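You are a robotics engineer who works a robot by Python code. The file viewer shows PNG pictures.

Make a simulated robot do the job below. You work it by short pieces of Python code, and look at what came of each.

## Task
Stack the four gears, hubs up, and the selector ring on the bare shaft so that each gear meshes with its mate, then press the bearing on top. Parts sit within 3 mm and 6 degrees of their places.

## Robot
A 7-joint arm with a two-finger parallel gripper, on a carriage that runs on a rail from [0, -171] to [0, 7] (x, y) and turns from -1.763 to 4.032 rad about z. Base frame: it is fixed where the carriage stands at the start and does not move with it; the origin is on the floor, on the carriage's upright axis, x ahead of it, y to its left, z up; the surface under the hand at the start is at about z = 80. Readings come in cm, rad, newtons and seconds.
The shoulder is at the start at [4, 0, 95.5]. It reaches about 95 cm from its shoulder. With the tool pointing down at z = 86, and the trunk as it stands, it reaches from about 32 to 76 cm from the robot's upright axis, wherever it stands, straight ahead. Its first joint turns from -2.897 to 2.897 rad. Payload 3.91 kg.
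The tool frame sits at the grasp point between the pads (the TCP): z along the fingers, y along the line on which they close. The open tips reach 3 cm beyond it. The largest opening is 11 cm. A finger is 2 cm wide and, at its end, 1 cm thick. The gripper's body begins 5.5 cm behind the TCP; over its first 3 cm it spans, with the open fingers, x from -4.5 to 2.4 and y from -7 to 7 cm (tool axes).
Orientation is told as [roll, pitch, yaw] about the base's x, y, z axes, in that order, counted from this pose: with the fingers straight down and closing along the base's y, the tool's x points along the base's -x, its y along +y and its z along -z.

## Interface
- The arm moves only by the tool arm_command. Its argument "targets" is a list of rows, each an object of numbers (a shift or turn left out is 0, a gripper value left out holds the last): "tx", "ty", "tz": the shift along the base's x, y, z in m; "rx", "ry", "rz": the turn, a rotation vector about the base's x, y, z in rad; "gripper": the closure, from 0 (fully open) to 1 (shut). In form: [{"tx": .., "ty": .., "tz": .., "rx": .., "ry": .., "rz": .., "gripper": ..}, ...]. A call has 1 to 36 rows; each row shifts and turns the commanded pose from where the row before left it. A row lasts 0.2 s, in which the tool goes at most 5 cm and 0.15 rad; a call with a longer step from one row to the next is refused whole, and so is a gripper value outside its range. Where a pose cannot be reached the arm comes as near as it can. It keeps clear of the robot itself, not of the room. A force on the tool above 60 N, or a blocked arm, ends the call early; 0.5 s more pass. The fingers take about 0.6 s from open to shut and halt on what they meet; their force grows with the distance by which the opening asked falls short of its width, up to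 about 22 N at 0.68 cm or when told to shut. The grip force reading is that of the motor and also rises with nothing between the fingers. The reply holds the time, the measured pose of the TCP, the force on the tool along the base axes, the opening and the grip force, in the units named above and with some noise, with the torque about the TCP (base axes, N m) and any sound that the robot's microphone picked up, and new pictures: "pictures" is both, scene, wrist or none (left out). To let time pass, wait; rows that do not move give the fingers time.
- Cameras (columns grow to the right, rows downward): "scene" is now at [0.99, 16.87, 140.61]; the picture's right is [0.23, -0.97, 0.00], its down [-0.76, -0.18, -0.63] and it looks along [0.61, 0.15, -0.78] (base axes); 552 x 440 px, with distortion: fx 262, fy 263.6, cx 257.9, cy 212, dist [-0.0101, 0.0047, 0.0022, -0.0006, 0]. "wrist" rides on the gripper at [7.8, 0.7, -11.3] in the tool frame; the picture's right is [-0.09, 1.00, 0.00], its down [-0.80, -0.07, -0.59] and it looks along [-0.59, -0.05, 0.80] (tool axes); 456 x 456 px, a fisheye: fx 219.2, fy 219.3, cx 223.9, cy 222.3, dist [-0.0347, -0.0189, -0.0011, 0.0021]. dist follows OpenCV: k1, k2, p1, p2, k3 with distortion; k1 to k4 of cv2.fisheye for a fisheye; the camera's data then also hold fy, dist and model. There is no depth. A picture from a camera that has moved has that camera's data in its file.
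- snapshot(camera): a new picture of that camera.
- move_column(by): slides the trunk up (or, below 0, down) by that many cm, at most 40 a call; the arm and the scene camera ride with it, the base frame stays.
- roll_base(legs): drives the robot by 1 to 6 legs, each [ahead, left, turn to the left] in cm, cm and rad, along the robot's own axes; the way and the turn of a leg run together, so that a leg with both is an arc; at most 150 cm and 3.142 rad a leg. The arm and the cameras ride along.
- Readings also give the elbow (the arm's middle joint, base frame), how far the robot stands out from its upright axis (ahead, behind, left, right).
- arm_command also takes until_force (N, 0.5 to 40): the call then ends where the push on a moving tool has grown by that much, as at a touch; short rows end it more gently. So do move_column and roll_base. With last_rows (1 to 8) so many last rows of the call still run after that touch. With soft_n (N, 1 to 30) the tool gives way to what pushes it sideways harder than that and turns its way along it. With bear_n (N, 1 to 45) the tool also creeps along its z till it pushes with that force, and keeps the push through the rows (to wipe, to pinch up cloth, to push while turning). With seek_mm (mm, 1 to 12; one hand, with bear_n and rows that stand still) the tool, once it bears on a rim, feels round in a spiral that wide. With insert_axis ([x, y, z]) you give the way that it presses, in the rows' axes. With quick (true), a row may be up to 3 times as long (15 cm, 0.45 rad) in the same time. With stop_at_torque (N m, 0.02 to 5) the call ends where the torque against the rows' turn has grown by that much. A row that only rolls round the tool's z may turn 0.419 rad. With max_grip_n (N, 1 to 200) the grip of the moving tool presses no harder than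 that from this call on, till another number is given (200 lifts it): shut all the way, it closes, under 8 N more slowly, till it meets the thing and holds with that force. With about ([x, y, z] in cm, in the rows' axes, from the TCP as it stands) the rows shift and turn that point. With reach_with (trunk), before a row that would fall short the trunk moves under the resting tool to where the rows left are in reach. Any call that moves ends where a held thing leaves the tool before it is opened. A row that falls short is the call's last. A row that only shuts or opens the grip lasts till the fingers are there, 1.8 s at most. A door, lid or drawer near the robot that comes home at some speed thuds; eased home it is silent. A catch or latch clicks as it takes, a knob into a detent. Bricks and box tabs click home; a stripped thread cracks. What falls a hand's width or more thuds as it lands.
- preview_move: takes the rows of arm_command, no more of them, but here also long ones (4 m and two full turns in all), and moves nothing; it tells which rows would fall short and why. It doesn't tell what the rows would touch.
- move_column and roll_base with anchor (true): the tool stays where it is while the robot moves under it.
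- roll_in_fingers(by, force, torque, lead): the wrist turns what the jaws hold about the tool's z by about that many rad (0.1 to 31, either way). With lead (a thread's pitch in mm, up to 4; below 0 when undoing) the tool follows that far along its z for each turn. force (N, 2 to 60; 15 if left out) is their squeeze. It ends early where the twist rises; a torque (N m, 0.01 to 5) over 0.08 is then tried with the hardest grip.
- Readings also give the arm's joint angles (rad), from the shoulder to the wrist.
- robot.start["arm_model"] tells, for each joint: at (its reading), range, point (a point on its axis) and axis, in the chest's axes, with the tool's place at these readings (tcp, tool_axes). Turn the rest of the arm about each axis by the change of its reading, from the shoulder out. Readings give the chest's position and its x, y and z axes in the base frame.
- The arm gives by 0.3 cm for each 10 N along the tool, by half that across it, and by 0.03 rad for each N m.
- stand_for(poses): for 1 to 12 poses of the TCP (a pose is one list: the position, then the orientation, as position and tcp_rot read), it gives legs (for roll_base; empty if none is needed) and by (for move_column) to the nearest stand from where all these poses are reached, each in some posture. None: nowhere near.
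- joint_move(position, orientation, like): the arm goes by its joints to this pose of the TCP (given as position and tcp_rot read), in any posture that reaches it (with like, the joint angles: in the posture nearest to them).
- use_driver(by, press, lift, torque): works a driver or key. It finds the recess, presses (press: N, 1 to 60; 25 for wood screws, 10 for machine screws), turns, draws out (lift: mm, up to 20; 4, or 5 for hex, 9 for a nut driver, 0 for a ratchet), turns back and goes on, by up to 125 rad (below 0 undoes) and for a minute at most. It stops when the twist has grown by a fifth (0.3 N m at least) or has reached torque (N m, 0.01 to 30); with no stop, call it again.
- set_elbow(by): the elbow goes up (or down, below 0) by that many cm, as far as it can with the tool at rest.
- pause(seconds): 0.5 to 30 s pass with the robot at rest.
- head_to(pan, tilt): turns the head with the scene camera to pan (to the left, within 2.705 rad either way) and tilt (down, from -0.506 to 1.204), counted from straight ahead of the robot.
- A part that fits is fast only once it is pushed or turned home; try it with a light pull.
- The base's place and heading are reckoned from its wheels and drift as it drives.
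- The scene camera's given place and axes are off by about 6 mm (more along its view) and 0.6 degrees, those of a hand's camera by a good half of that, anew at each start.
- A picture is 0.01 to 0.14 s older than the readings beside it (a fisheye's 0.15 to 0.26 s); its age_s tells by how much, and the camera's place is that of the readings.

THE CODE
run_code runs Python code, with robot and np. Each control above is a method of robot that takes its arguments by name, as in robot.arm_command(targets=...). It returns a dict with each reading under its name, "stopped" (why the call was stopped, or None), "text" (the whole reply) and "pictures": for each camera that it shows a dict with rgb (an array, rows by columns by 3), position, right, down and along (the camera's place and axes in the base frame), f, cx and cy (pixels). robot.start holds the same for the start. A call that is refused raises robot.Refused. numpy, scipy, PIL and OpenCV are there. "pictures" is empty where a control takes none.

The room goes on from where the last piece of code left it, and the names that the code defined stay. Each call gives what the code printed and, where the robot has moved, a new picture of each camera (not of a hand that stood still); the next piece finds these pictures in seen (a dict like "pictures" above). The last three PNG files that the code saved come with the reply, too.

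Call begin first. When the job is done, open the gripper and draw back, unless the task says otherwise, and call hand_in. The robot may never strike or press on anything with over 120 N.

Request:
begin()

```text
The code runs in /workdir/runs/start0.
t: 0.0
position: [38.87, 23.69, 119.42]
tcp_rot: [0.0, -0.001, 0.0]
force: [0.0, -0.5, 0.2]
ft_torque: [0.04, -0.01, 0.0]
opening: 10.99
grip_force: 0.0
joint angles: [-0.658, 0.077, -0.068, 1.408, 0.005, 1.656, 0.59]
elbow: [9.53, 3.95, 133.01]
trunk travel left (down, up): [-40.0, 19.0]
robot x, y, heading: [-0.21, 0.15, 0.001]
stands out: [44.4, 20.9, 30.7, 192.0]
chest position: [-0.04, -0.03, 95.55]
chest axes: [[1.0, 0.0, 0.0], [0.0, 1.0, 0.0], [0.0, 0.0, 1.0]]
head pan, tilt: [0.237, 0.892]
at 0 s; pictures: scene, wrist
```

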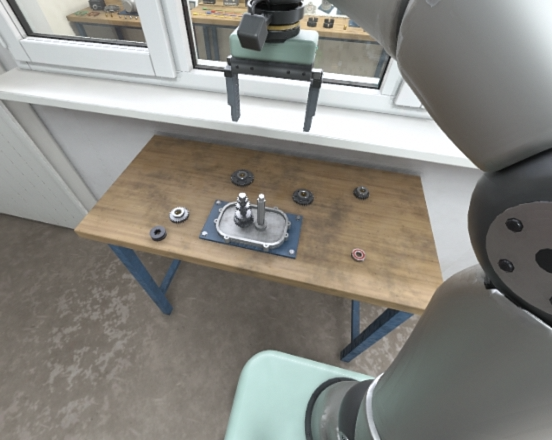

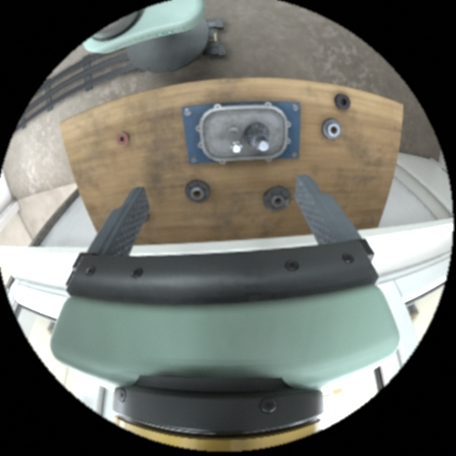

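```python
import numpy as np, cv2, json
from PIL import Image
s=robot.start
for k,v in s.items():
    if k!='pictures': print(k,':',v)
for c,p in s['pictures'].items():
    print(c,{k:v for k,v in p.items() if k!='rgb'}, p['rgb'].shape)
im=s['pictures']['scene']['rgb']
Image.fromarray(im[140:290,120:400]).resize((1400,750),Image.BICUBIC).save('a.png')
im=s['pictures']['wrist']['rgb']
Image.fromarray(im[70:250,90:380]).resize((1450,900),Image.BICUBIC).save('b.png')
print([m for m in dir(robot) if not m.startswith('_')])
```

```text
stopped : None
text : t: 0.0
position: [38.87, 23.69, 119.42]
tcp_rot: [0.0, -0.001, 0.0]
force: [0.0, -0.5, 0.2]
ft_torque: [0.04, -0.01, 0.0]
opening: 10.99
grip_force: 0.0
joint angles: [-0.658, 0.077, -0.068, 1.408, 0.005, 1.656, 0.59]
elbow: [9.53, 3.95, 133.01]
trunk travel left (down, up): [-40.0, 19.0]
robot x, y, heading: [-0.21, 0.15, 0.001]
stands out: [44.4, 20.9, 30.7, 192.0]
chest position: [-0.04, -0.03, 95.55]
chest axes: [[1.0, 0.0, 0.0], [0.0, 1.0, 0.0], [0.0, 0.0, 1.0]]
head pan, tilt: [0.237, 0.892]
t : 0.0
position : [38.87, 23.69, 119.42]
tcp_rot : [0.0, -0.001, 0.0]
force : [0.0, -0.5, 0.2]
ft_torque : [0.04, -0.01, 0.0]
opening : 10.99
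grip_force : 0.0
joint angles : [-0.658, 0.077, -0.068, 1.408, 0.005, 1.656, 0.59]
elbow : [9.53, 3.95, 133.01]
trunk travel left (down, up) : [-40.0, 19.0]
robot x, y, heading : [-0.21, 0.15, 0.001]
stands out : [44.4, 20.9, 30.7, 192.0]
chest position : [-0.04, -0.03, 95.55]
chest axes : [[1.0, 0.0, 0.0], [0.0, 1.0, 0.0], [0.0, 0.0, 1.0]]
head pan, tilt : [0.237, 0.892]
arm_model : {'at': [-0.65869, 0.07749, -0.06859, 1.40778, 0.00541, 1.65632, 0.59062], 'range': [[-2.86234, 2.86234], [-1.46608, 2.05949], [-2.56563, 2.56563], [0.03491, 2.56563], [-2.86234, 2.86234], [-2.00713, 2.00713], [-3.00197, 3.00197]], 'point': [[4.0, 0.0, -16.0], [4.0, 0.0, 0.0], [4.7, 0.54, 11.37], [9.46, 3.9, 37.59], [18.71, 10.13, 42.35], [38.97, 23.71, 44.44], [38.97, 23.71, 37.44]], 'axis': [[0.0, 0.0, -1.0], [-0.612, 0.7908, 0.0], [0.0613, 0.0474, 0.997], [-0.5566, 0.8308, -0.0053], [0.8275, 0.5549, 0.0856], [-0.557, 0.8305, 0.0001], [0.0, 0.0001, -1.0]], 'slides': [False, False, False, False, False, False, False], 'tcp': [38.97, 23.71, 23.94], 'tool_axes': [[-1.0, -0.0001, 0.0], [-0.0001, 1.0, 0.0001], [0.0, 0.0001, -1.0]]}
scene {'position': array([  0.99,  16.87, 140.61]), 'right': array([ 0.235, -0.972,  0.   ]), 'down': array([-0.7561, -0.1828, -0.6284]), 'along': array([ 0.6108,  0.1477, -0.7779]), 'f': 262.0, 'cx': 257.9, 'cy': 212.0, 'fy': 263.6, 'dist': array([-0.0101,  0.0047,  0.0022, -0.0006,  0.    ]), 'model': 'radial', 'age_s': 0.033} (440, 552, 3)
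wrist {'position': array([ 30.9 ,  24.29, 130.75]), 'right': array([8.90e-02, 9.96e-01, 4.00e-04]), 'down': array([ 0.8014, -0.0719,  0.5938]), 'along': array([ 0.5915, -0.0525, -0.8046]), 'f': 219.2, 'cx': 223.9, 'cy': 222.3, 'fy': 219.3, 'dist': array([-0.0347, -0.0189, -0.0011,  0.0021]), 'model': 'fisheye', 'age_s': 0.239} (456, 456, 3)
['Refused', 'start']
at 0 s; pictures: a.png, b.png
```

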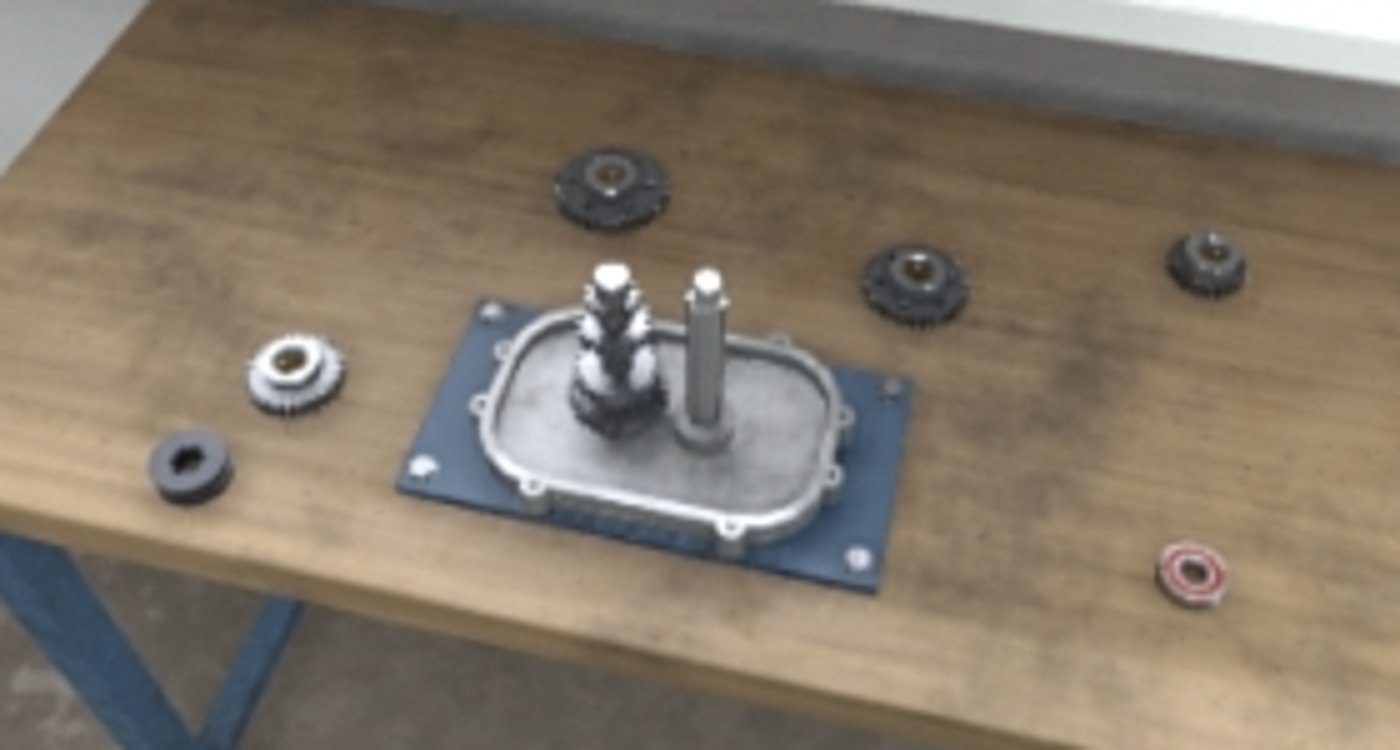

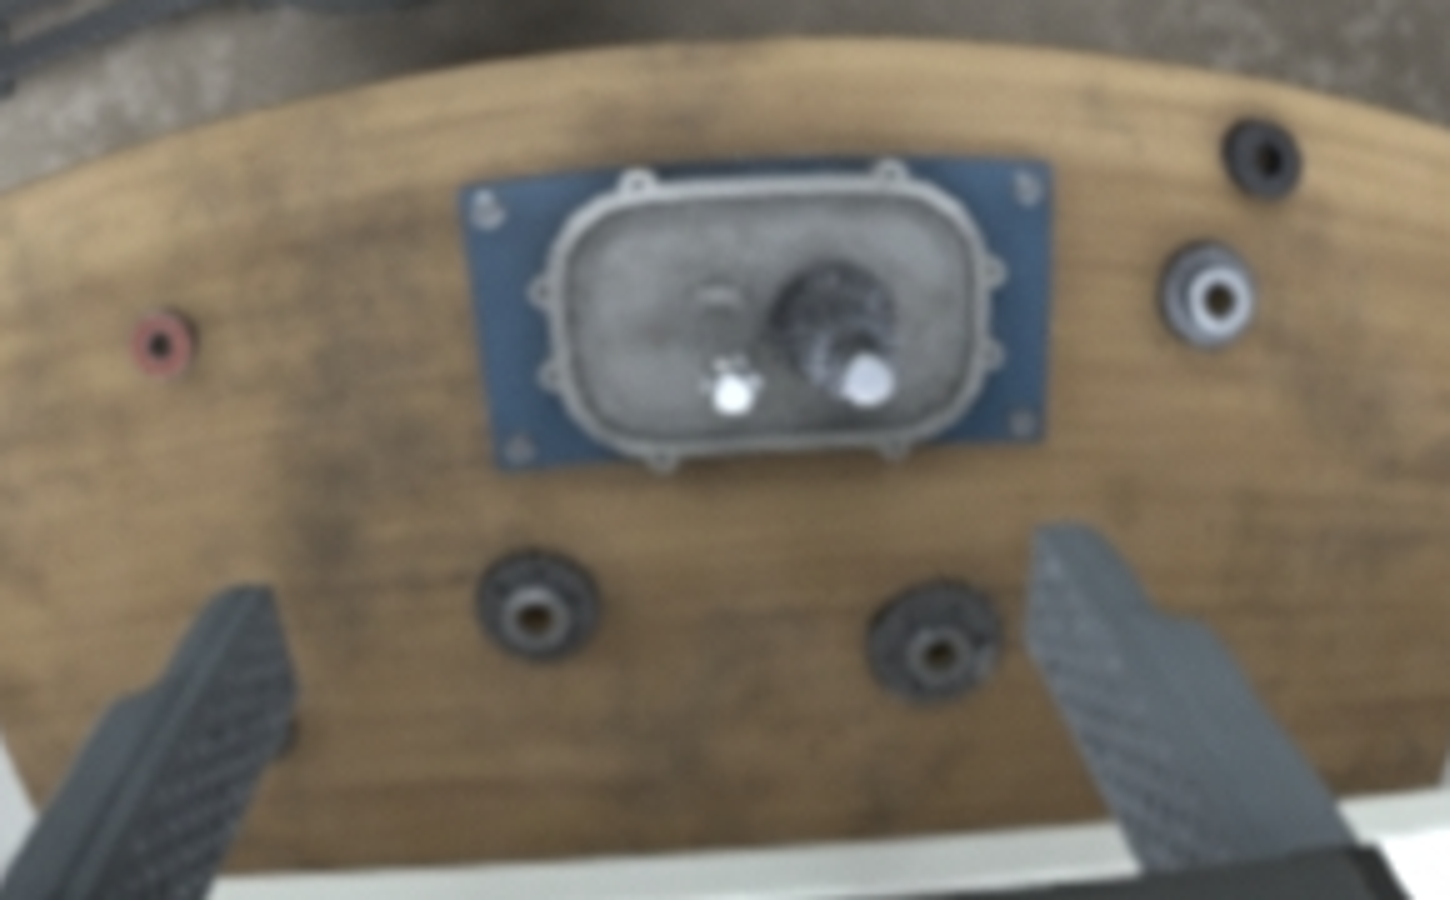

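```python
from scipy.spatial.transform import Rotation as Rot
R0=np.diag([-1.,1,-1])
def Rof(rpy): return Rot.from_euler('xyz',rpy).as_matrix()@R0
def Kof(p): return np.array([[p['f'],0,p['cx']],[0,p.get('fy',p['f']),p['cy']],[0,0,1.]])
def Rc(p): return np.array([p['right'],p['down'],p['along']]).T
def ray(p,uv):
    uv=np.array(uv,float).reshape(-1,1,2)
    if p['model']=='fisheye':
        K=Kof(p); x=(uv[:,0,0]-K[0,2])/K[0,0]; y=(uv[:,0,1]-K[1,2])/K[1,1]
        td=np.hypot(x,y); t=td.copy(); k=p['dist']
        for i in range(20):
            t=t-(t*(1+k[0]*t**2+k[1]*t**4+k[2]*t**6+k[3]*t**8)-td)/(1+3*k[0]*t**2+5*k[1]*t**4+7*k[2]*t**6+9*k[3]*t**8)
        sc=np.sin(t)/np.maximum(td,1e-9)
        d=np.c_[x*sc,y*sc,np.cos(t)]
    else:
        n=cv2.undistortPoints(uv,Kof(p),np.array(p['dist'],float))[:,0]
        d=np.c_[n,np.ones(len(n))]
    d=d@Rc(p).T
    return d/np.linalg.norm(d,axis=1,keepdims=True)
def proj(p,P):
    P=np.array(P,float).reshape(-1,3); q=(P-p['position'])@Rc(p)
    if p['model']=='fisheye':
        r=np.hypot(q[:,0],q[:,1]); t=np.arctan2(r,q[:,2]); k=p['dist']
        td=t*(1+k[0]*t**2+k[1]*t**4+k[2]*t**6+k[3]*t**8); sc=td/np.maximum(r,1e-9)
        return np.c_[p['f']*q[:,0]*sc+p['cx'],p['fy']*q[:,1]*sc+p['cy']]
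    return cv2.projectPoints(q.reshape(-1,1,3),np.zeros(3),np.zeros(3),Kof(p),np.array(p['dist'],float))[0][:,0]
def onz(p,uv,z):
    d=ray(p,uv); return p['position']+d*((z-p['position'][2])/d[:,2:3])
def tri(obs):
    A=np.zeros((3,3));b=np.zeros(3)
    for p,uv in obs:
        d=ray(p,uv)[0]; M=np.eye(3)-np.outer(d,d); A+=M;b+=M@p['position']
    X=np.linalg.solve(A,b)
    return X,[np.round(proj(p,X)[0]-uv,1) for p,uv in obs]
S0=s['pictures']['scene'];W0=s['pictures']['wrist']
a=lambda x,y:(120+x/5-.4,140+y/5-.4)
b=lambda x,y:(90+x/5-.4,70+y/5-.4)
for n,u,v in [('shaft',a(707,280),b(733,396)),('lay',a(611,275),b(868,380)),('g big',a(610,176),b(940,652)),('g2',a(917,269),b(535,617)),('g white',a(290,361),b(1220,298)),('ring',a(187,461),b(1268,158)),('bear',a(1193,570),b(160,345)),('c1',a(397,488),b(1052,160)),('c2',a(878,588),b(460,187)),('c3',a(913,377),b(497,468)),('c4',a(479,298),b(1044,440))]:
    print(n,*tri([(S0,u),(W0,v)]))
print(onz(S0,a(1213,251),82))
```

```text
shaft [42.00175443 25.70127856 94.86651179] [array([ 1.4, -0.1]), array([ 1.8, -0.6])]
lay [41.99729776 30.47520072 93.94171503] [array([1.3, 0.1]), array([ 1.7, -0.4])]
g big [60.33719716 36.16800665 82.50340611] [array([1.4, 0.1]), array([ 1.6, -0.4])]
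g2 [55.34388177 15.92378723 84.39932722] [array([ 1.6, -0.6]), array([ 1.7, -1.1])]
g white [41.07851126 49.82348395 82.78756829] [array([0.6, 0.3]), array([0.7, 0.1])]
ring [33.57787379 52.44453614 82.56673845] [array([0.6, 0.3]), array([0.7, 0.1])]
bear [3.88861621e+01 7.93171604e-02 8.39112856e+01] [array([ 1.6, -0.7]), array([ 1.4, -1.1])]
c1 [34.90842091 41.09079565 82.10136869] [array([0.4, 0.1]), array([ 0.5, -0. ])]
c2 [34.60690595 15.16995506 82.98680689] [array([ 1.1, -0.2]), array([ 1.2, -0.6])]
c3 [47.8097562  15.13216301 83.6664818 ] [array([ 1.5, -0.4]), array([ 1.6, -1. ])]
c4 [49.04714528 41.29547702 81.66416181] [array([1.1, 0.2]), array([ 1.4, -0.1])]
[[63.16619604 -1.31070242 82.        ]]
at 0 s; pictures: none, as the robot has not moved
```

```python
LOG=[]
state={'r':s}
cmd={'p':np.array(s['position'],float),'R':Rof([0,0,0])}
def brief(r):
    print('t',r['t'],'pos',r['position'],'rot',r['tcp_rot'],'F',r['force'],'T',r['ft_torque'],'open',r['opening'],'gf',r['grip_force'],'stop',r['stopped'])
    ex=[l for l in r['text'].split('\n') if l.split(':')[0] not in ('t','position','tcp_rot','force','ft_torque','opening','grip_force','joint angles','elbow','trunk travel left (down, up)','robot x, y, heading','stands out','chest position','chest axes','head pan, tilt')]
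    if ex: print('   ',ex)
def rows_to(p,R,step=3.0,astep=0.12,g=None,nmin=1):
    dp=np.array(p,float)-cmd['p']; rv=Rot.from_matrix(R@cmd['R'].T).as_rotvec()
    n=int(max(nmin,np.ceil(np.linalg.norm(dp)/step),np.ceil(np.linalg.norm(rv)/astep)))
    row=dict(tx=dp[0]/n/100,ty=dp[1]/n/100,tz=dp[2]/n/100,rx=rv[0]/n,ry=rv[1]/n,rz=rv[2]/n)
    row={k:float(v) for k,v in row.items()}
    if g is not None: row['gripper']=float(g)
    return [dict(row) for i in range(n)]
def sync(r):
    cmd['p']=np.array(r['position'],float); cmd['R']=Rof(r['tcp_rot'])
def go(p,rpy=None,step=3.0,astep=0.12,g=None,quiet=False,hold=0,**kw):
    R=cmd['R'] if rpy is None else Rof(rpy)
    rows=rows_to(p,R,step,astep,g)+[{'tx':0.0}]*hold
    while rows:
        r=robot.arm_command(targets=rows[:36],**kw); rows=rows[36:]
        state['r']=r
        if r['stopped']: break
    if r['stopped']: sync(r)
    else: cmd['p']=np.array(p,float); cmd['R']=R
    if not quiet or r['stopped']: brief(r)
    return r
def prev(p,rpy):
    r=robot.preview_move(targets=rows_to(p,Rof(rpy),4.5,0.14)[:36]); print(r['text'])
def snap(cam='wrist',n=1):
    ims=[];poses=[]
    for i in range(n):
        r=robot.snapshot(camera=cam); p=r['pictures'][cam]; ims.append(p['rgb'].astype(np.float32)); poses.append(p)
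    p=dict(p); p['rgb']=np.mean(ims,0)
    for k in ('position','right','down','along'): p[k]=np.mean([q[k] for q in poses],0)
    p['r']={k:v for k,v in r.items() if k!='pictures'}
    LOG.append(p); return p
def crop(p,c,h,z=5,name='a.png',gam=1.0,ret=False):
    hw,hh=(h,h) if np.isscalar(h) else h
    x0,y0=int(round(c[0]-hw)),int(round(c[1]-hh))
    M=np.array([[1/z,0,x0],[0,1/z,y0]])
    im=cv2.warpAffine(p['rgb'].astype(np.float32),M,(int(2*hw*z),int(2*hh*z)),flags=cv2.INTER_CUBIC|cv2.WARP_INVERSE_MAP)
    im=(255*np.clip(im/255,0,1)**gam).astype(np.uint8)
    if ret: return im,(x0,y0)
    Image.fromarray(im).save(name); print(name,'origin',x0,y0,'zoom',z)
r=go([44,28,103],[0,0,0])
p=snap(n=1); print(p['r'].keys(), p['r']['text'])
crop(p,(228,160),(150,110),4,'a.png',0.8)
prev([42,28,102],[0,-0.8,0]); prev([42,28,100],[0,-1.2,0])
```

```text
t 1.7 pos [44.31, 27.88, 103.11] rot [0.0, -0.001, 0.0] F [0.2, -1.0, -0.1] T [0.0, 0.01, 0.01] open 10.99 gf 0.0 stop None
    ["joints allow a turn about the tool's z of: [2.443, -3.665]"]
dict_keys(['stopped', 'text', 'taken']) taken
a.png origin 78 50 zoom 4
every row is in reach
every row is in reach
at 2 s; pictures: scene, wrist, a.png
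```

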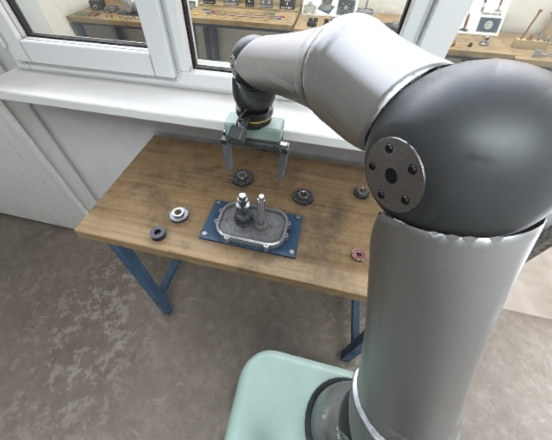

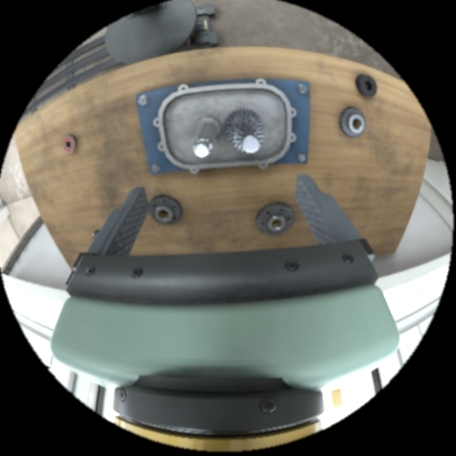

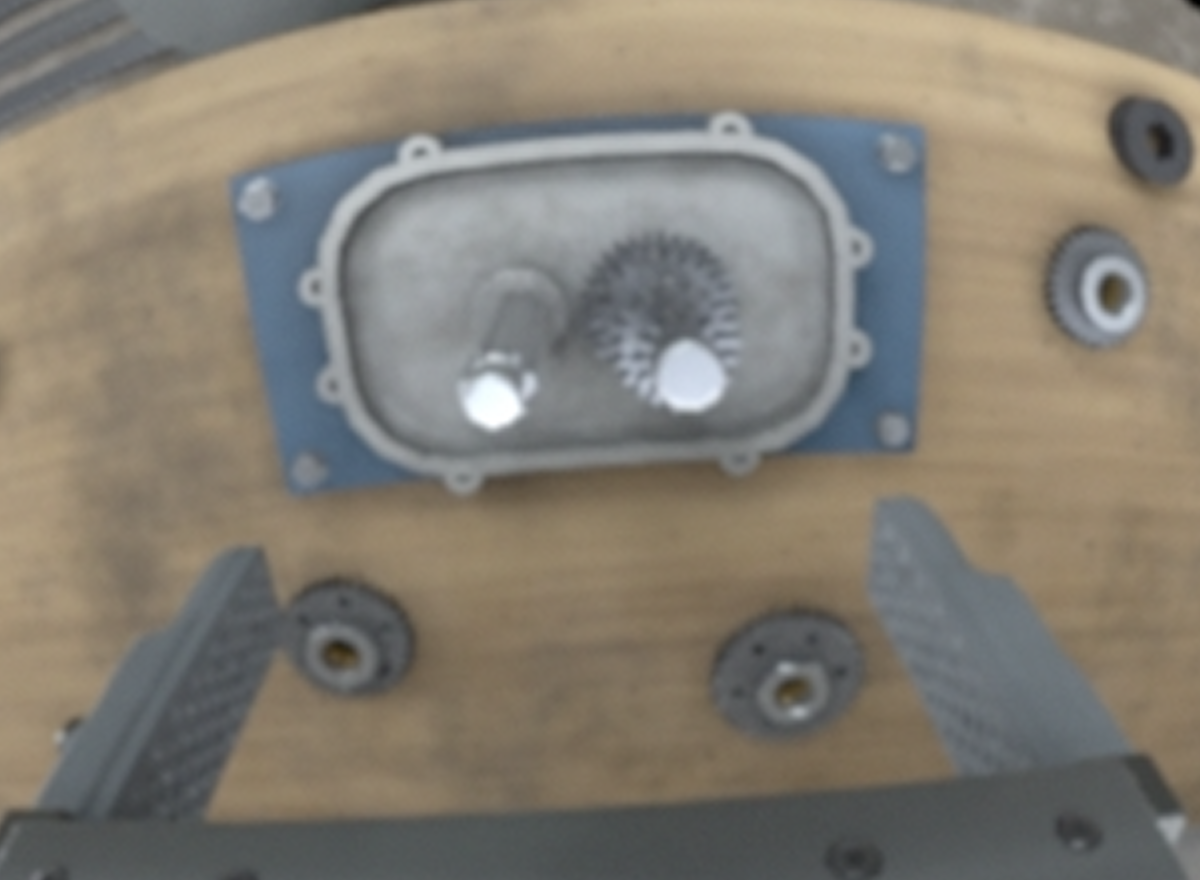

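```python
for i in range(6):
    r=robot.pause(seconds=0.5); print(r['position'],r['tcp_rot'],r['force'],r['joint angles'],r['chest position'],r['robot x, y, heading'])
for i in range(3):
    p=snap(); print(p['position'],p['along'],p['age_s'])
r=go([42,28,103],[0,-0.8,0]); print(r['joint angles'],r['elbow'])
p=snap(n=3); crop(p,proj(p,[42,28,88])[0],(110,90),5,'a.png',0.8)
```

```text
[44.31, 27.86, 103.14] [0.0, -0.001, 0.0] [-0.6, 0.4, -0.9] [-0.646, 0.265, -0.051, 1.621, 0.014, 1.257, 0.593] [-0.04, -0.03, 95.55] [-0.21, 0.15, 0.001]
[44.31, 27.86, 103.15] [0.0, -0.001, 0.0] [-0.2, 0.3, -0.2] [-0.646, 0.265, -0.051, 1.621, 0.014, 1.257, 0.593] [-0.04, -0.03, 95.55] [-0.21, 0.15, 0.001]
[44.31, 27.86, 103.14] [0.0, -0.001, 0.0] [-0.9, 0.1, 0.3] [-0.646, 0.265, -0.051, 1.621, 0.014, 1.257, 0.593] [-0.04, -0.03, 95.55] [-0.21, 0.15, 0.001]
[44.31, 27.86, 103.14] [0.0, -0.001, 0.0] [0.2, 0.5, 0.2] [-0.646, 0.265, -0.051, 1.621, 0.014, 1.257, 0.593] [-0.04, -0.03, 95.55] [-0.21, 0.15, 0.001]
[44.31, 27.86, 103.14] [0.0, -0.001, 0.0] [0.2, -0.5, -0.8] [-0.646, 0.265, -0.051, 1.621, 0.014, 1.257, 0.593] [-0.04, -0.03, 95.55] [-0.21, 0.15, 0.001]
[44.31, 27.86, 103.14] [0.0, -0.001, 0.0] [0.1, 0.7, 0.8] [-0.646, 0.265, -0.051, 1.621, 0.014, 1.257, 0.593] [-0.04, -0.03, 95.55] [-0.21, 0.15, 0.001]
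[ 36.25  28.41 114.58] [ 0.5925 -0.0514 -0.8039] 0.243
[ 36.25  28.41 114.58] [ 0.5925 -0.0514 -0.8039] 0.243
[ 36.25  28.41 114.58] [ 0.5925 -0.0514 -0.8039] 0.243
t 6.5 pos [42.0, 28.02, 102.98] rot [-0.001, -0.804, 0.003] F [-0.4, -0.4, 0.0] T [0.0, -0.02, -0.02] open 10.99 gf 0.0 stop None
    ["joints allow a turn about the tool's z of: [1.396, -4.538]"]
[-0.888, 0.009, -0.01, 2.131, -1.023, 0.705, 1.59] [6.69, 3.05, 133.67]
a.png origin 105 -32 zoom 5
at 6 s; pictures: scene, wrist, a.png
```

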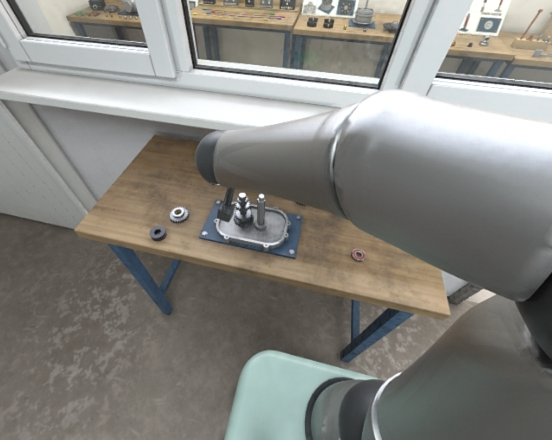

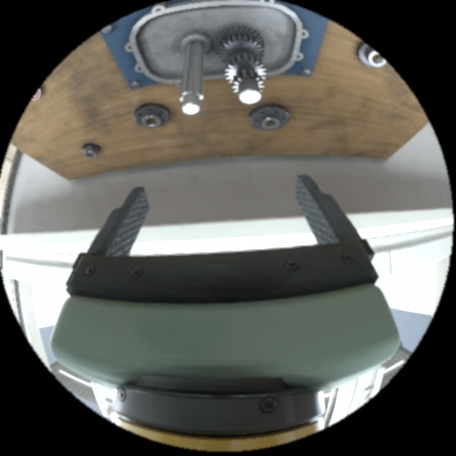

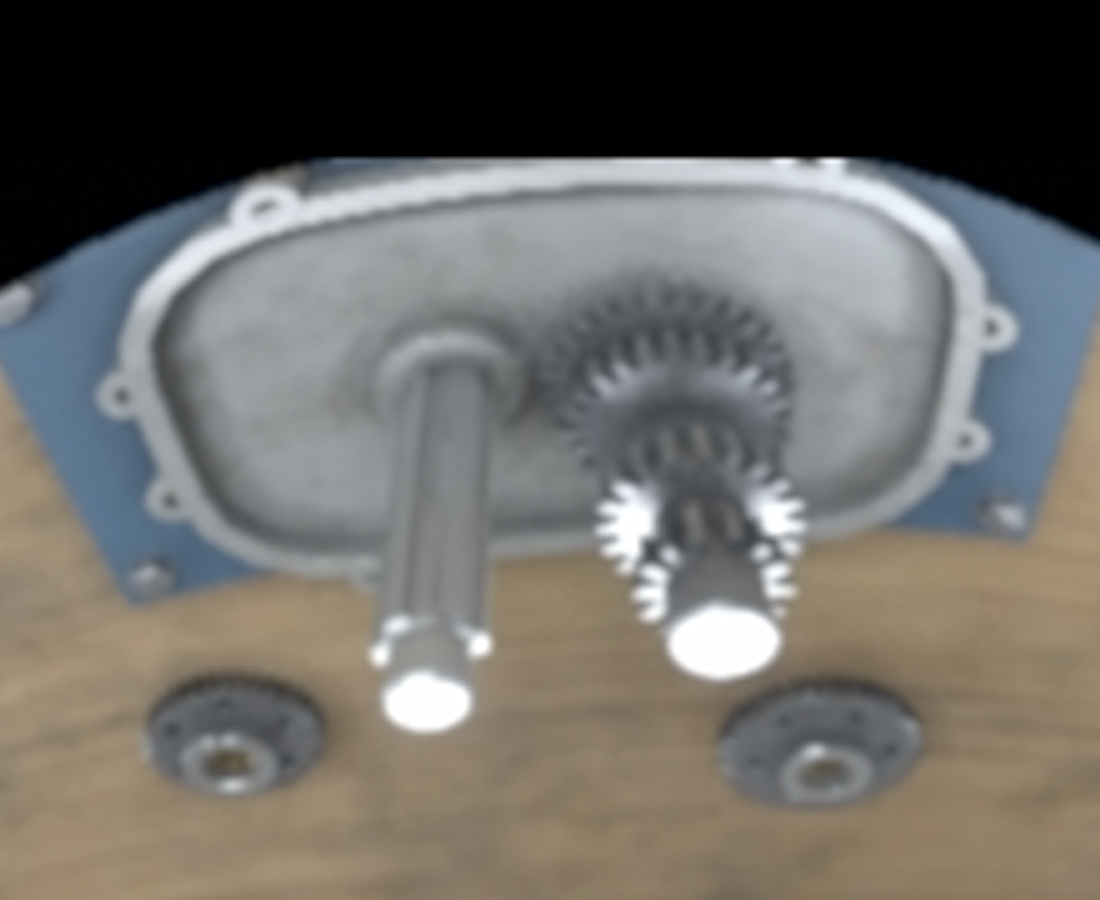

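```python
print(tri([(LOG[1],(201,150)),(LOG[-1],(190.6,108.4)),(W0,b(733,396))]))
print(tri([(LOG[1],(251,144.25)),(LOG[-1],(249.8,96.4)),(W0,b(868,380))]))
prev([39,27.8,93.5],[0,-0.8,0])
```

```text
(array([42.46224544, 25.60586403, 94.00748197]), [array([-0.3, -0.3]), array([-2. , -0.3]), array([1.1, 0.4])])
(array([42.38966817, 30.49394987, 93.31877594]), [array([-0.9, -1.1]), array([-1.5, -0.2]), array([1.3, 0.7])])
every row is in reach
at 6 s; pictures: scene, wrist
```

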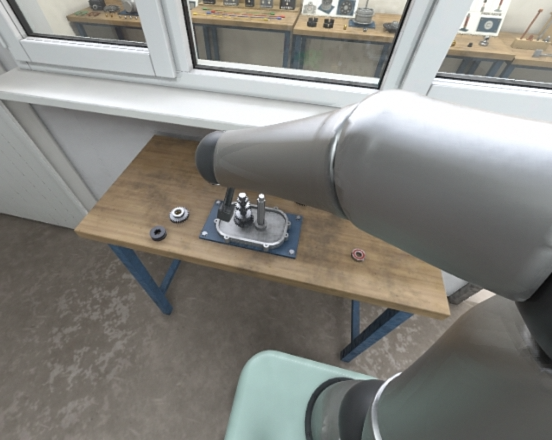

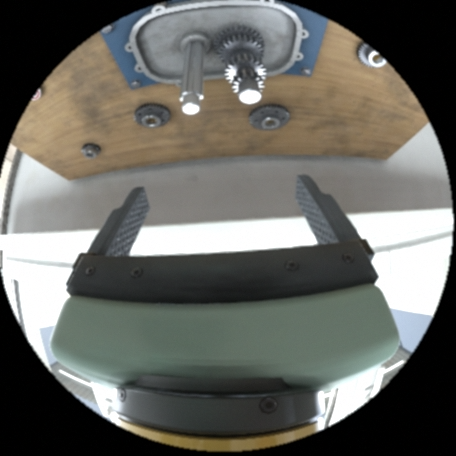

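```python
r=go([39,27.8,99],[0,-0.8,0])
r=go([39,27.8,93.5],[0,-0.8,0],step=1.5,hold=2); print(r['joint angles'],r['elbow'])
p=snap(n=4); Vside=p
def view(p,target,fov=0.6,size=1000,up=(0,0,1),name='a.png',gam=0.8,ret=False):
    al=np.array(target,float)-p['position']; al/=np.linalg.norm(al)
    ri=np.cross(al,up); ri/=np.linalg.norm(ri); dn=np.cross(al,ri)
    f=size/2/np.tan(fov/2)
    u,v=np.meshgrid(np.arange(size),np.arange(size))
    d=al+((u-size/2)/f)[...,None]*ri+((v-size/2)/f)[...,None]*dn
    uv=proj(p,p['position']+d.reshape(-1,3)*10).reshape(size,size,2).astype(np.float32)
    im=cv2.remap(p['rgb'].astype(np.float32),uv[...,0],uv[...,1],cv2.INTER_CUBIC)
    im=(255*np.clip(im/255,0,1)**gam).astype(np.uint8)
    q=dict(position=p['position'],right=ri,down=dn,along=al,f=f,fy=f,cx=size/2,cy=size/2,dist=np.zeros(5),model='radial',rgb=im)
    if name: Image.fromarray(im).save(name)
    return q
q=view(p,[42.4,28,88],0.85)
```

```text
t 7.2 pos [39.14, 27.85, 98.87] rot [-0.003, -0.804, 0.003] F [0.3, -0.8, -0.2] T [0.0, 0.01, -0.02] open 10.99 gf 0.1 stop None
    ["joints allow a turn about the tool's z of: [1.222, -4.712]"]
t 8.5 pos [38.8, 27.86, 93.46] rot [-0.003, -0.804, 0.003] F [0.3, 0.1, 0.0] T [-0.01, 0.02, 0.01] open 10.99 gf 0.1 stop None
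    ['mean force: [-0.14, 0.21, -0.67]', "joints allow a turn about the tool's z of: [0.873, -5.061]"]
[-0.922, 0.122, 0.024, 2.318, -1.356, 0.644, 2.068] [8.95, 6.53, 132.66]
at 9 s; pictures: scene, wrist, a.png
```

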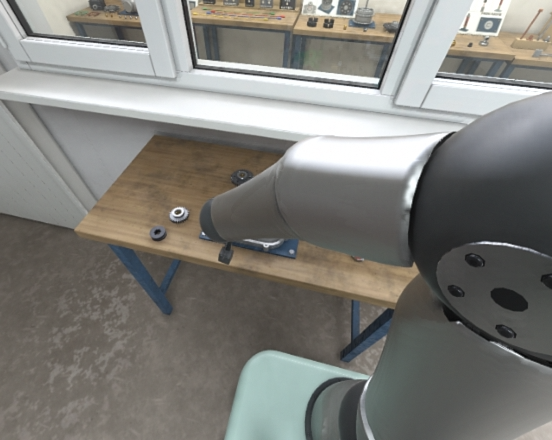

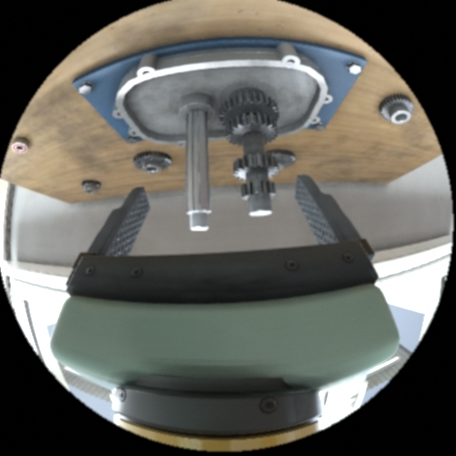

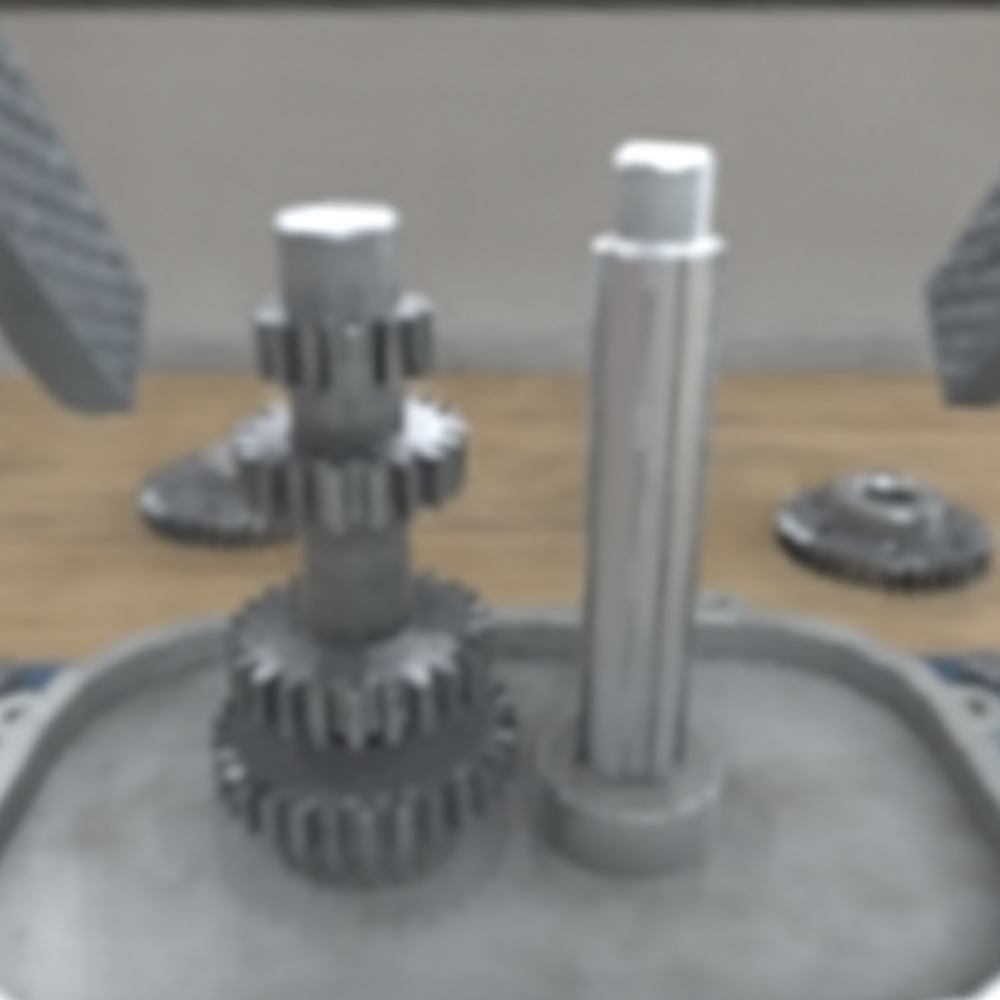

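```python
def onx(p,uv,x):
    d=ray(p,uv); return p['position']+d*((x-p['position'][0])/d[:,0:1])
for n,uv in [('top L',(615,155)),('top R',(715,155)),('sh L',(592,245)),('sh R',(727,245)),('base L',(585,755)),('base R',(688,755)),('boss L',(540,765)),('boss R',(722,765)),('boss bot L',(545,825)),('lay top L',(275,217)),('lay top R',(400,217)),('g4 TL',(253,315)),('g4 TR',(433,308)),('g4 BL',(258,372)),('g3 TL',(232,440)),('g3 TR',(470,428)),('g3 BR',(465,480)),('g2 TL',(230,625)),('g2 TR',(490,620)),('g1 TL',(214,735)),('g1 TR',(518,730))]:
    print(n,np.round(onx(q,uv,42.4)[0],2))
VS=[Vside]
r=go([39,27.8,101],[0,-0.8,0],quiet=True)
for yaw in (0.7,):
    prev([41,25,101],[0,-0.8,yaw])
prev([41,28,101],[0,-0.8,-0.6])
```

```text
top L [42.4  26.27 93.65]
top R [42.4  24.76 93.64]
sh L [42.4  26.57 92.31]
sh R [42.4  24.46 92.3 ]
base L [42.4  26.38 82.66]
base R [42.4  24.4  82.62]
boss L [42.4  27.24 82.45]
boss R [42.4  23.73 82.37]
boss bot L [42.4  27.12 81.  ]
lay top L [42.4  31.43 92.76]
lay top R [42.4  29.53 92.75]
g4 TL [42.4  31.9  91.24]
g4 TR [42.4  29.06 91.33]
g4 BL [42.4  31.9  90.31]
g3 TL [42.4  32.43 89.14]
g3 TR [42.4  28.5  89.31]
g3 BR [42.4  28.59 88.38]
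g2 TL [42.4  32.81 85.63]
g2 TR [42.4  28.18 85.65]
g1 TL [42.4  33.34 83.27]
g1 TR [42.4  27.66 83.26]
every row is in reach
every row is in reach
at 10 s; pictures: scene, wrist
```

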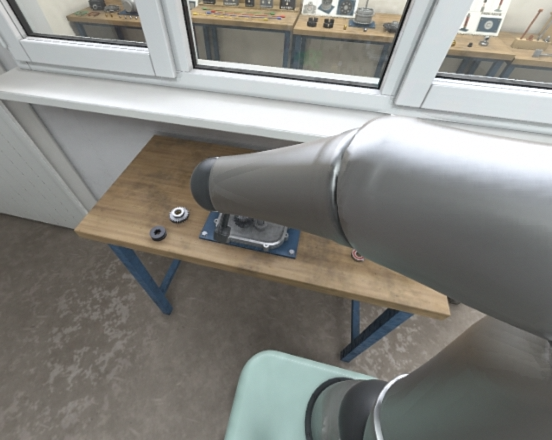

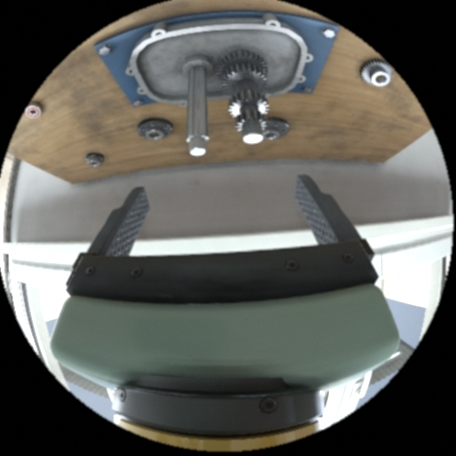

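```python
p=snap(n=3); VS.append(p)
CAL=[]
r=go([42.4,25.5,101],[0,0,0],quiet=True)
for yaw in (0,-0.8,-1.6,0.8,1.6,2.4,3.1):
    if abs(yaw-Rot.from_matrix(cmd['R']@R0.T).as_rotvec()[2])>2: go([42.4,25.5,99.5],[0,0,0],quiet=True)
    r=go([42.4,25.5,99.5],[0,0,yaw],hold=3,astep=0.14)
    p=snap(n=3); p['rd']={k:v for k,v in r.items() if k!='pictures'}; CAL.append(p)
ims=[view(p,[42.4,25.5,92.5],0.3,400,up=(1,0,0),name=None)['rgb'] for p in CAL]
ims.append(ims[0]*0)
Image.fromarray(np.vstack([np.hstack(ims[:4]),np.hstack(ims[4:])])).save('a.png')
ims=[p['rgb'].astype(np.uint8) for p in CAL]; ims.append(ims[0]*0)
Image.fromarray(np.vstack([np.hstack(ims[:4]),np.hstack(ims[4:])])).save('b.png')
```

```text
t 12.2 pos [42.69, 25.47, 99.42] rot [0.007, -0.003, 0.002] F [0.5, 0.9, 0.4] T [0.03, 0.01, 0.01] open 10.99 gf 0.1 stop None
    ['mean force: [-0.12, 0.02, -0.51]', "joints allow a turn about the tool's z of: [2.618, -3.665]"]
t 14.1 pos [42.58, 25.5, 99.52] rot [0.003, -0.002, -0.798] F [-0.1, -0.2, -0.7] T [0.01, 0.0, 0.0] open 10.99 gf 0.1 stop None
    ['mean force: [0.3, 0.39, 0.01]', "joints allow a turn about the tool's z of: [1.745, -4.538]"]
t 16.0 pos [42.42, 25.67, 99.42] rot [-0.001, 0.0, -1.601] F [0.0, -1.1, -0.2] T [0.02, 0.02, 0.0] open 10.99 gf 0.0 stop None
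    ['mean force: [-0.1, 0.39, -0.25]', "joints allow a turn about the tool's z of: [0.873, -5.236]"]
t 21.0 pos [42.54, 25.47, 99.53] rot [0.001, -0.002, 0.8] F [0.1, 0.0, 0.5] T [-0.01, -0.02, -0.02] open 10.99 gf 0.1 stop None
    ['mean force: [-0.28, -0.07, -0.08]', "joints allow a turn about the tool's z of: [3.316, -2.793]"]
t 22.9 pos [42.6, 25.53, 99.44] rot [0.003, -0.004, 1.598] F [-0.1, 0.3, -1.2] T [-0.02, -0.02, 0.03] open 10.99 gf 0.1 stop None
    ['mean force: [-0.1, 0.17, -0.1]', "joints allow a turn about the tool's z of: [4.189, -2.094]"]
t 24.8 pos [42.48, 25.7, 99.51] rot [-0.006, 0.001, 2.401] F [0.3, 0.2, 0.3] T [0.0, -0.02, 0.01] open 10.99 gf 0.0 stop None
    ['mean force: [-0.05, -0.31, -0.19]', "joints allow a turn about the tool's z of: [4.887, -1.222]"]
t 26.7 pos [42.57, 25.45, 99.52] rot [-0.001, -0.001, 3.1] F [0.7, 1.4, -0.3] T [-0.02, -0.01, 0.0] open 10.99 gf 0.1 stop None
    ['mean force: [0.1, 0.01, 0.13]', "joints allow a turn about the tool's z of: [5.585, -0.524]"]
at 27 s; pictures: scene, wrist, a.png, b.png
```

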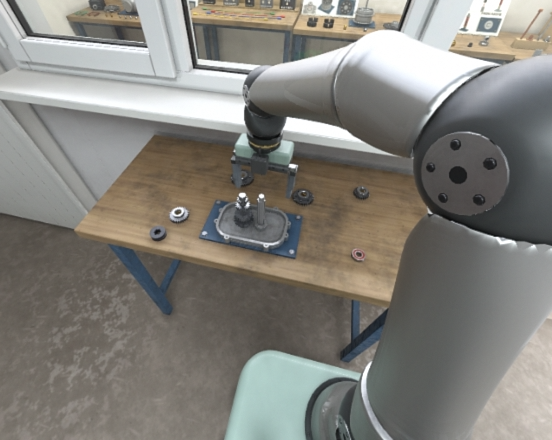

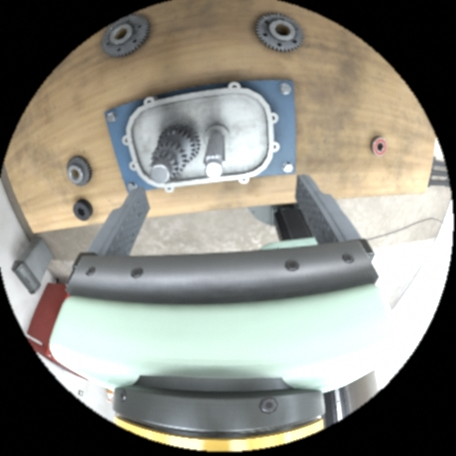

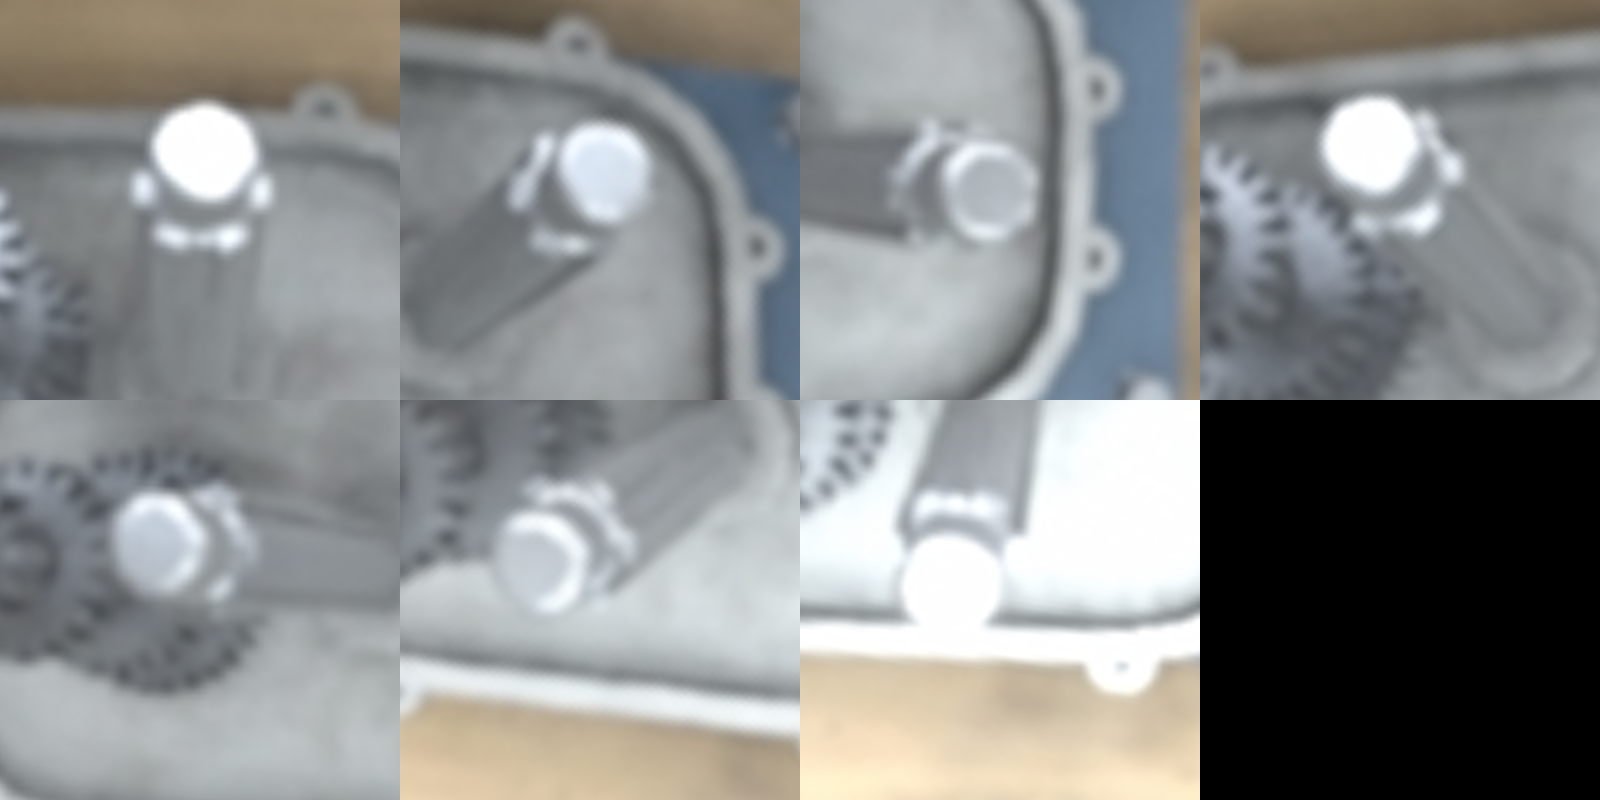

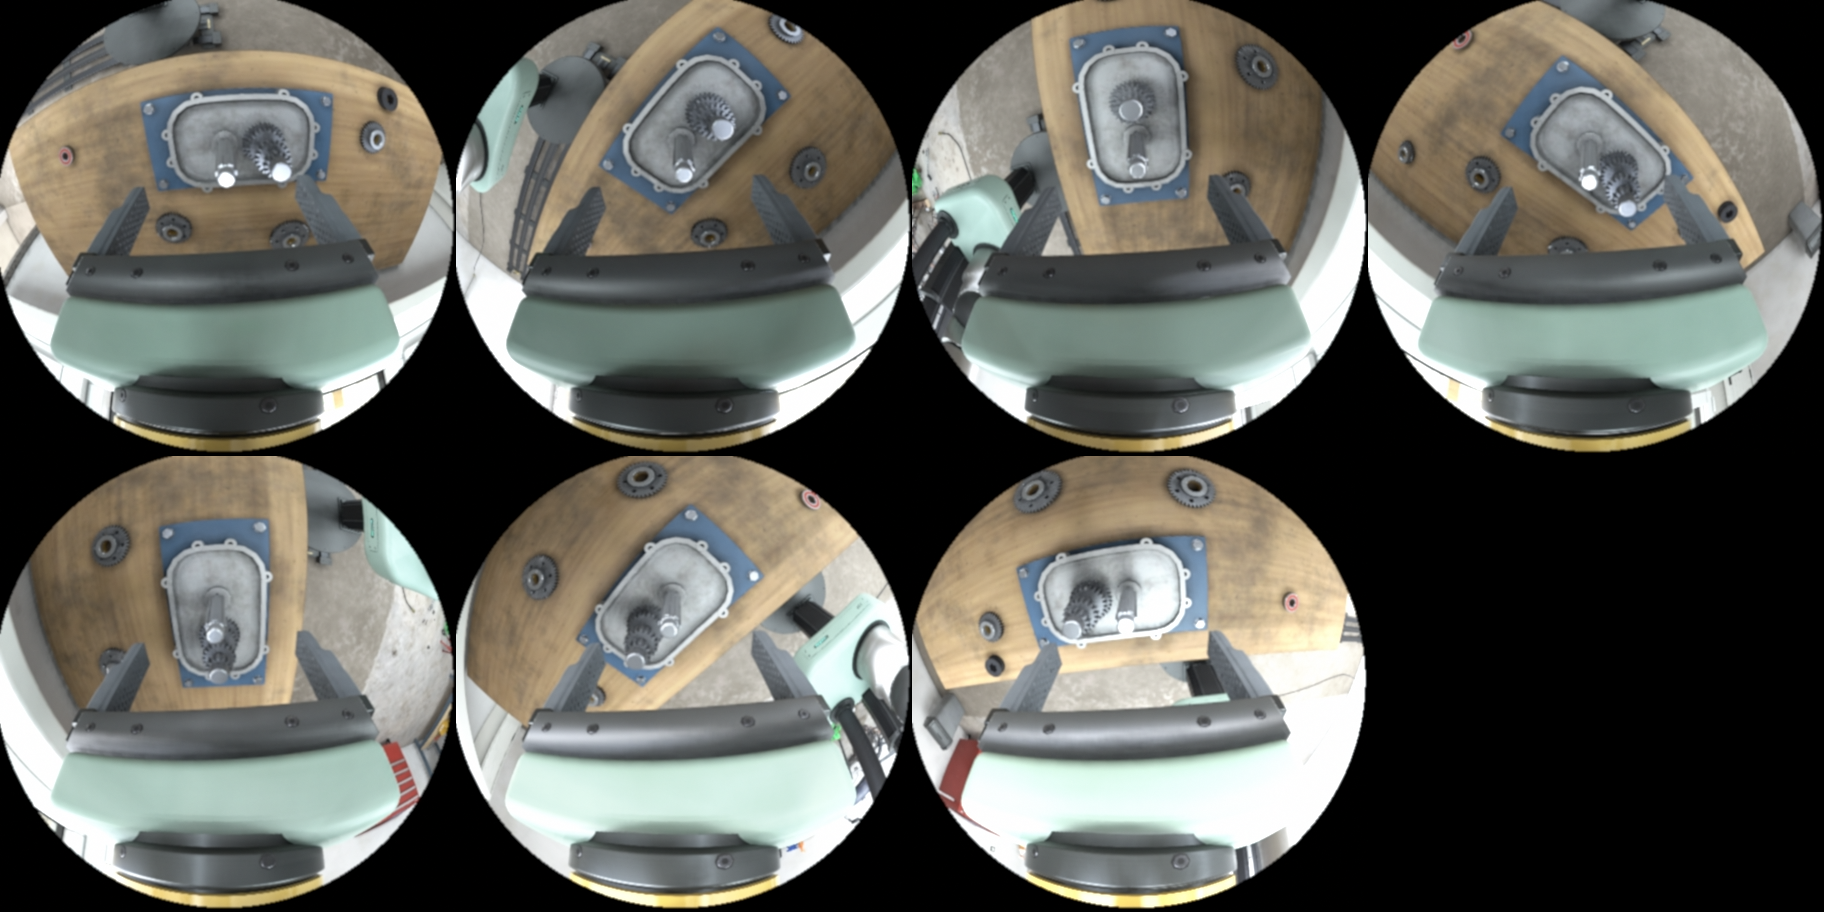

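```python
def ortho(p,c,z,half,res=0.05,ret_uv=False):
    hx,hy=(half,half) if np.isscalar(half) else half
    nx=int(round(2*hx/res)); ny=int(round(2*hy/res))
    j,i=np.meshgrid(np.arange(ny+1),np.arange(nx+1))
    X=np.stack([c[0]+hx-i*res,c[1]+hy-j*res,np.full(i.shape,z,float)],-1)   # up=+x, left=+y
    uv=proj(p,X.reshape(-1,3)).reshape(nx+1,ny+1,2).astype(np.float32)
    im=cv2.remap(p['rgb'].astype(np.float32),uv[...,0],uv[...,1],cv2.INTER_CUBIC)
    return (im,uv) if ret_uv else im
def u8(im,g=1.0): return (255*np.clip(im/255,0,1)**g).astype(np.uint8)
ims=[u8(ortho(p,(42.4,28),82.8,(10,15),0.05)) for p in CAL+[LOG[1],VS[1]]]
Image.fromarray(np.vstack([np.hstack(ims[:3]),np.hstack(ims[3:6]),np.hstack(ims[6:])])).save('a.png')
```

```text
at 27 s; pictures: a.png
```

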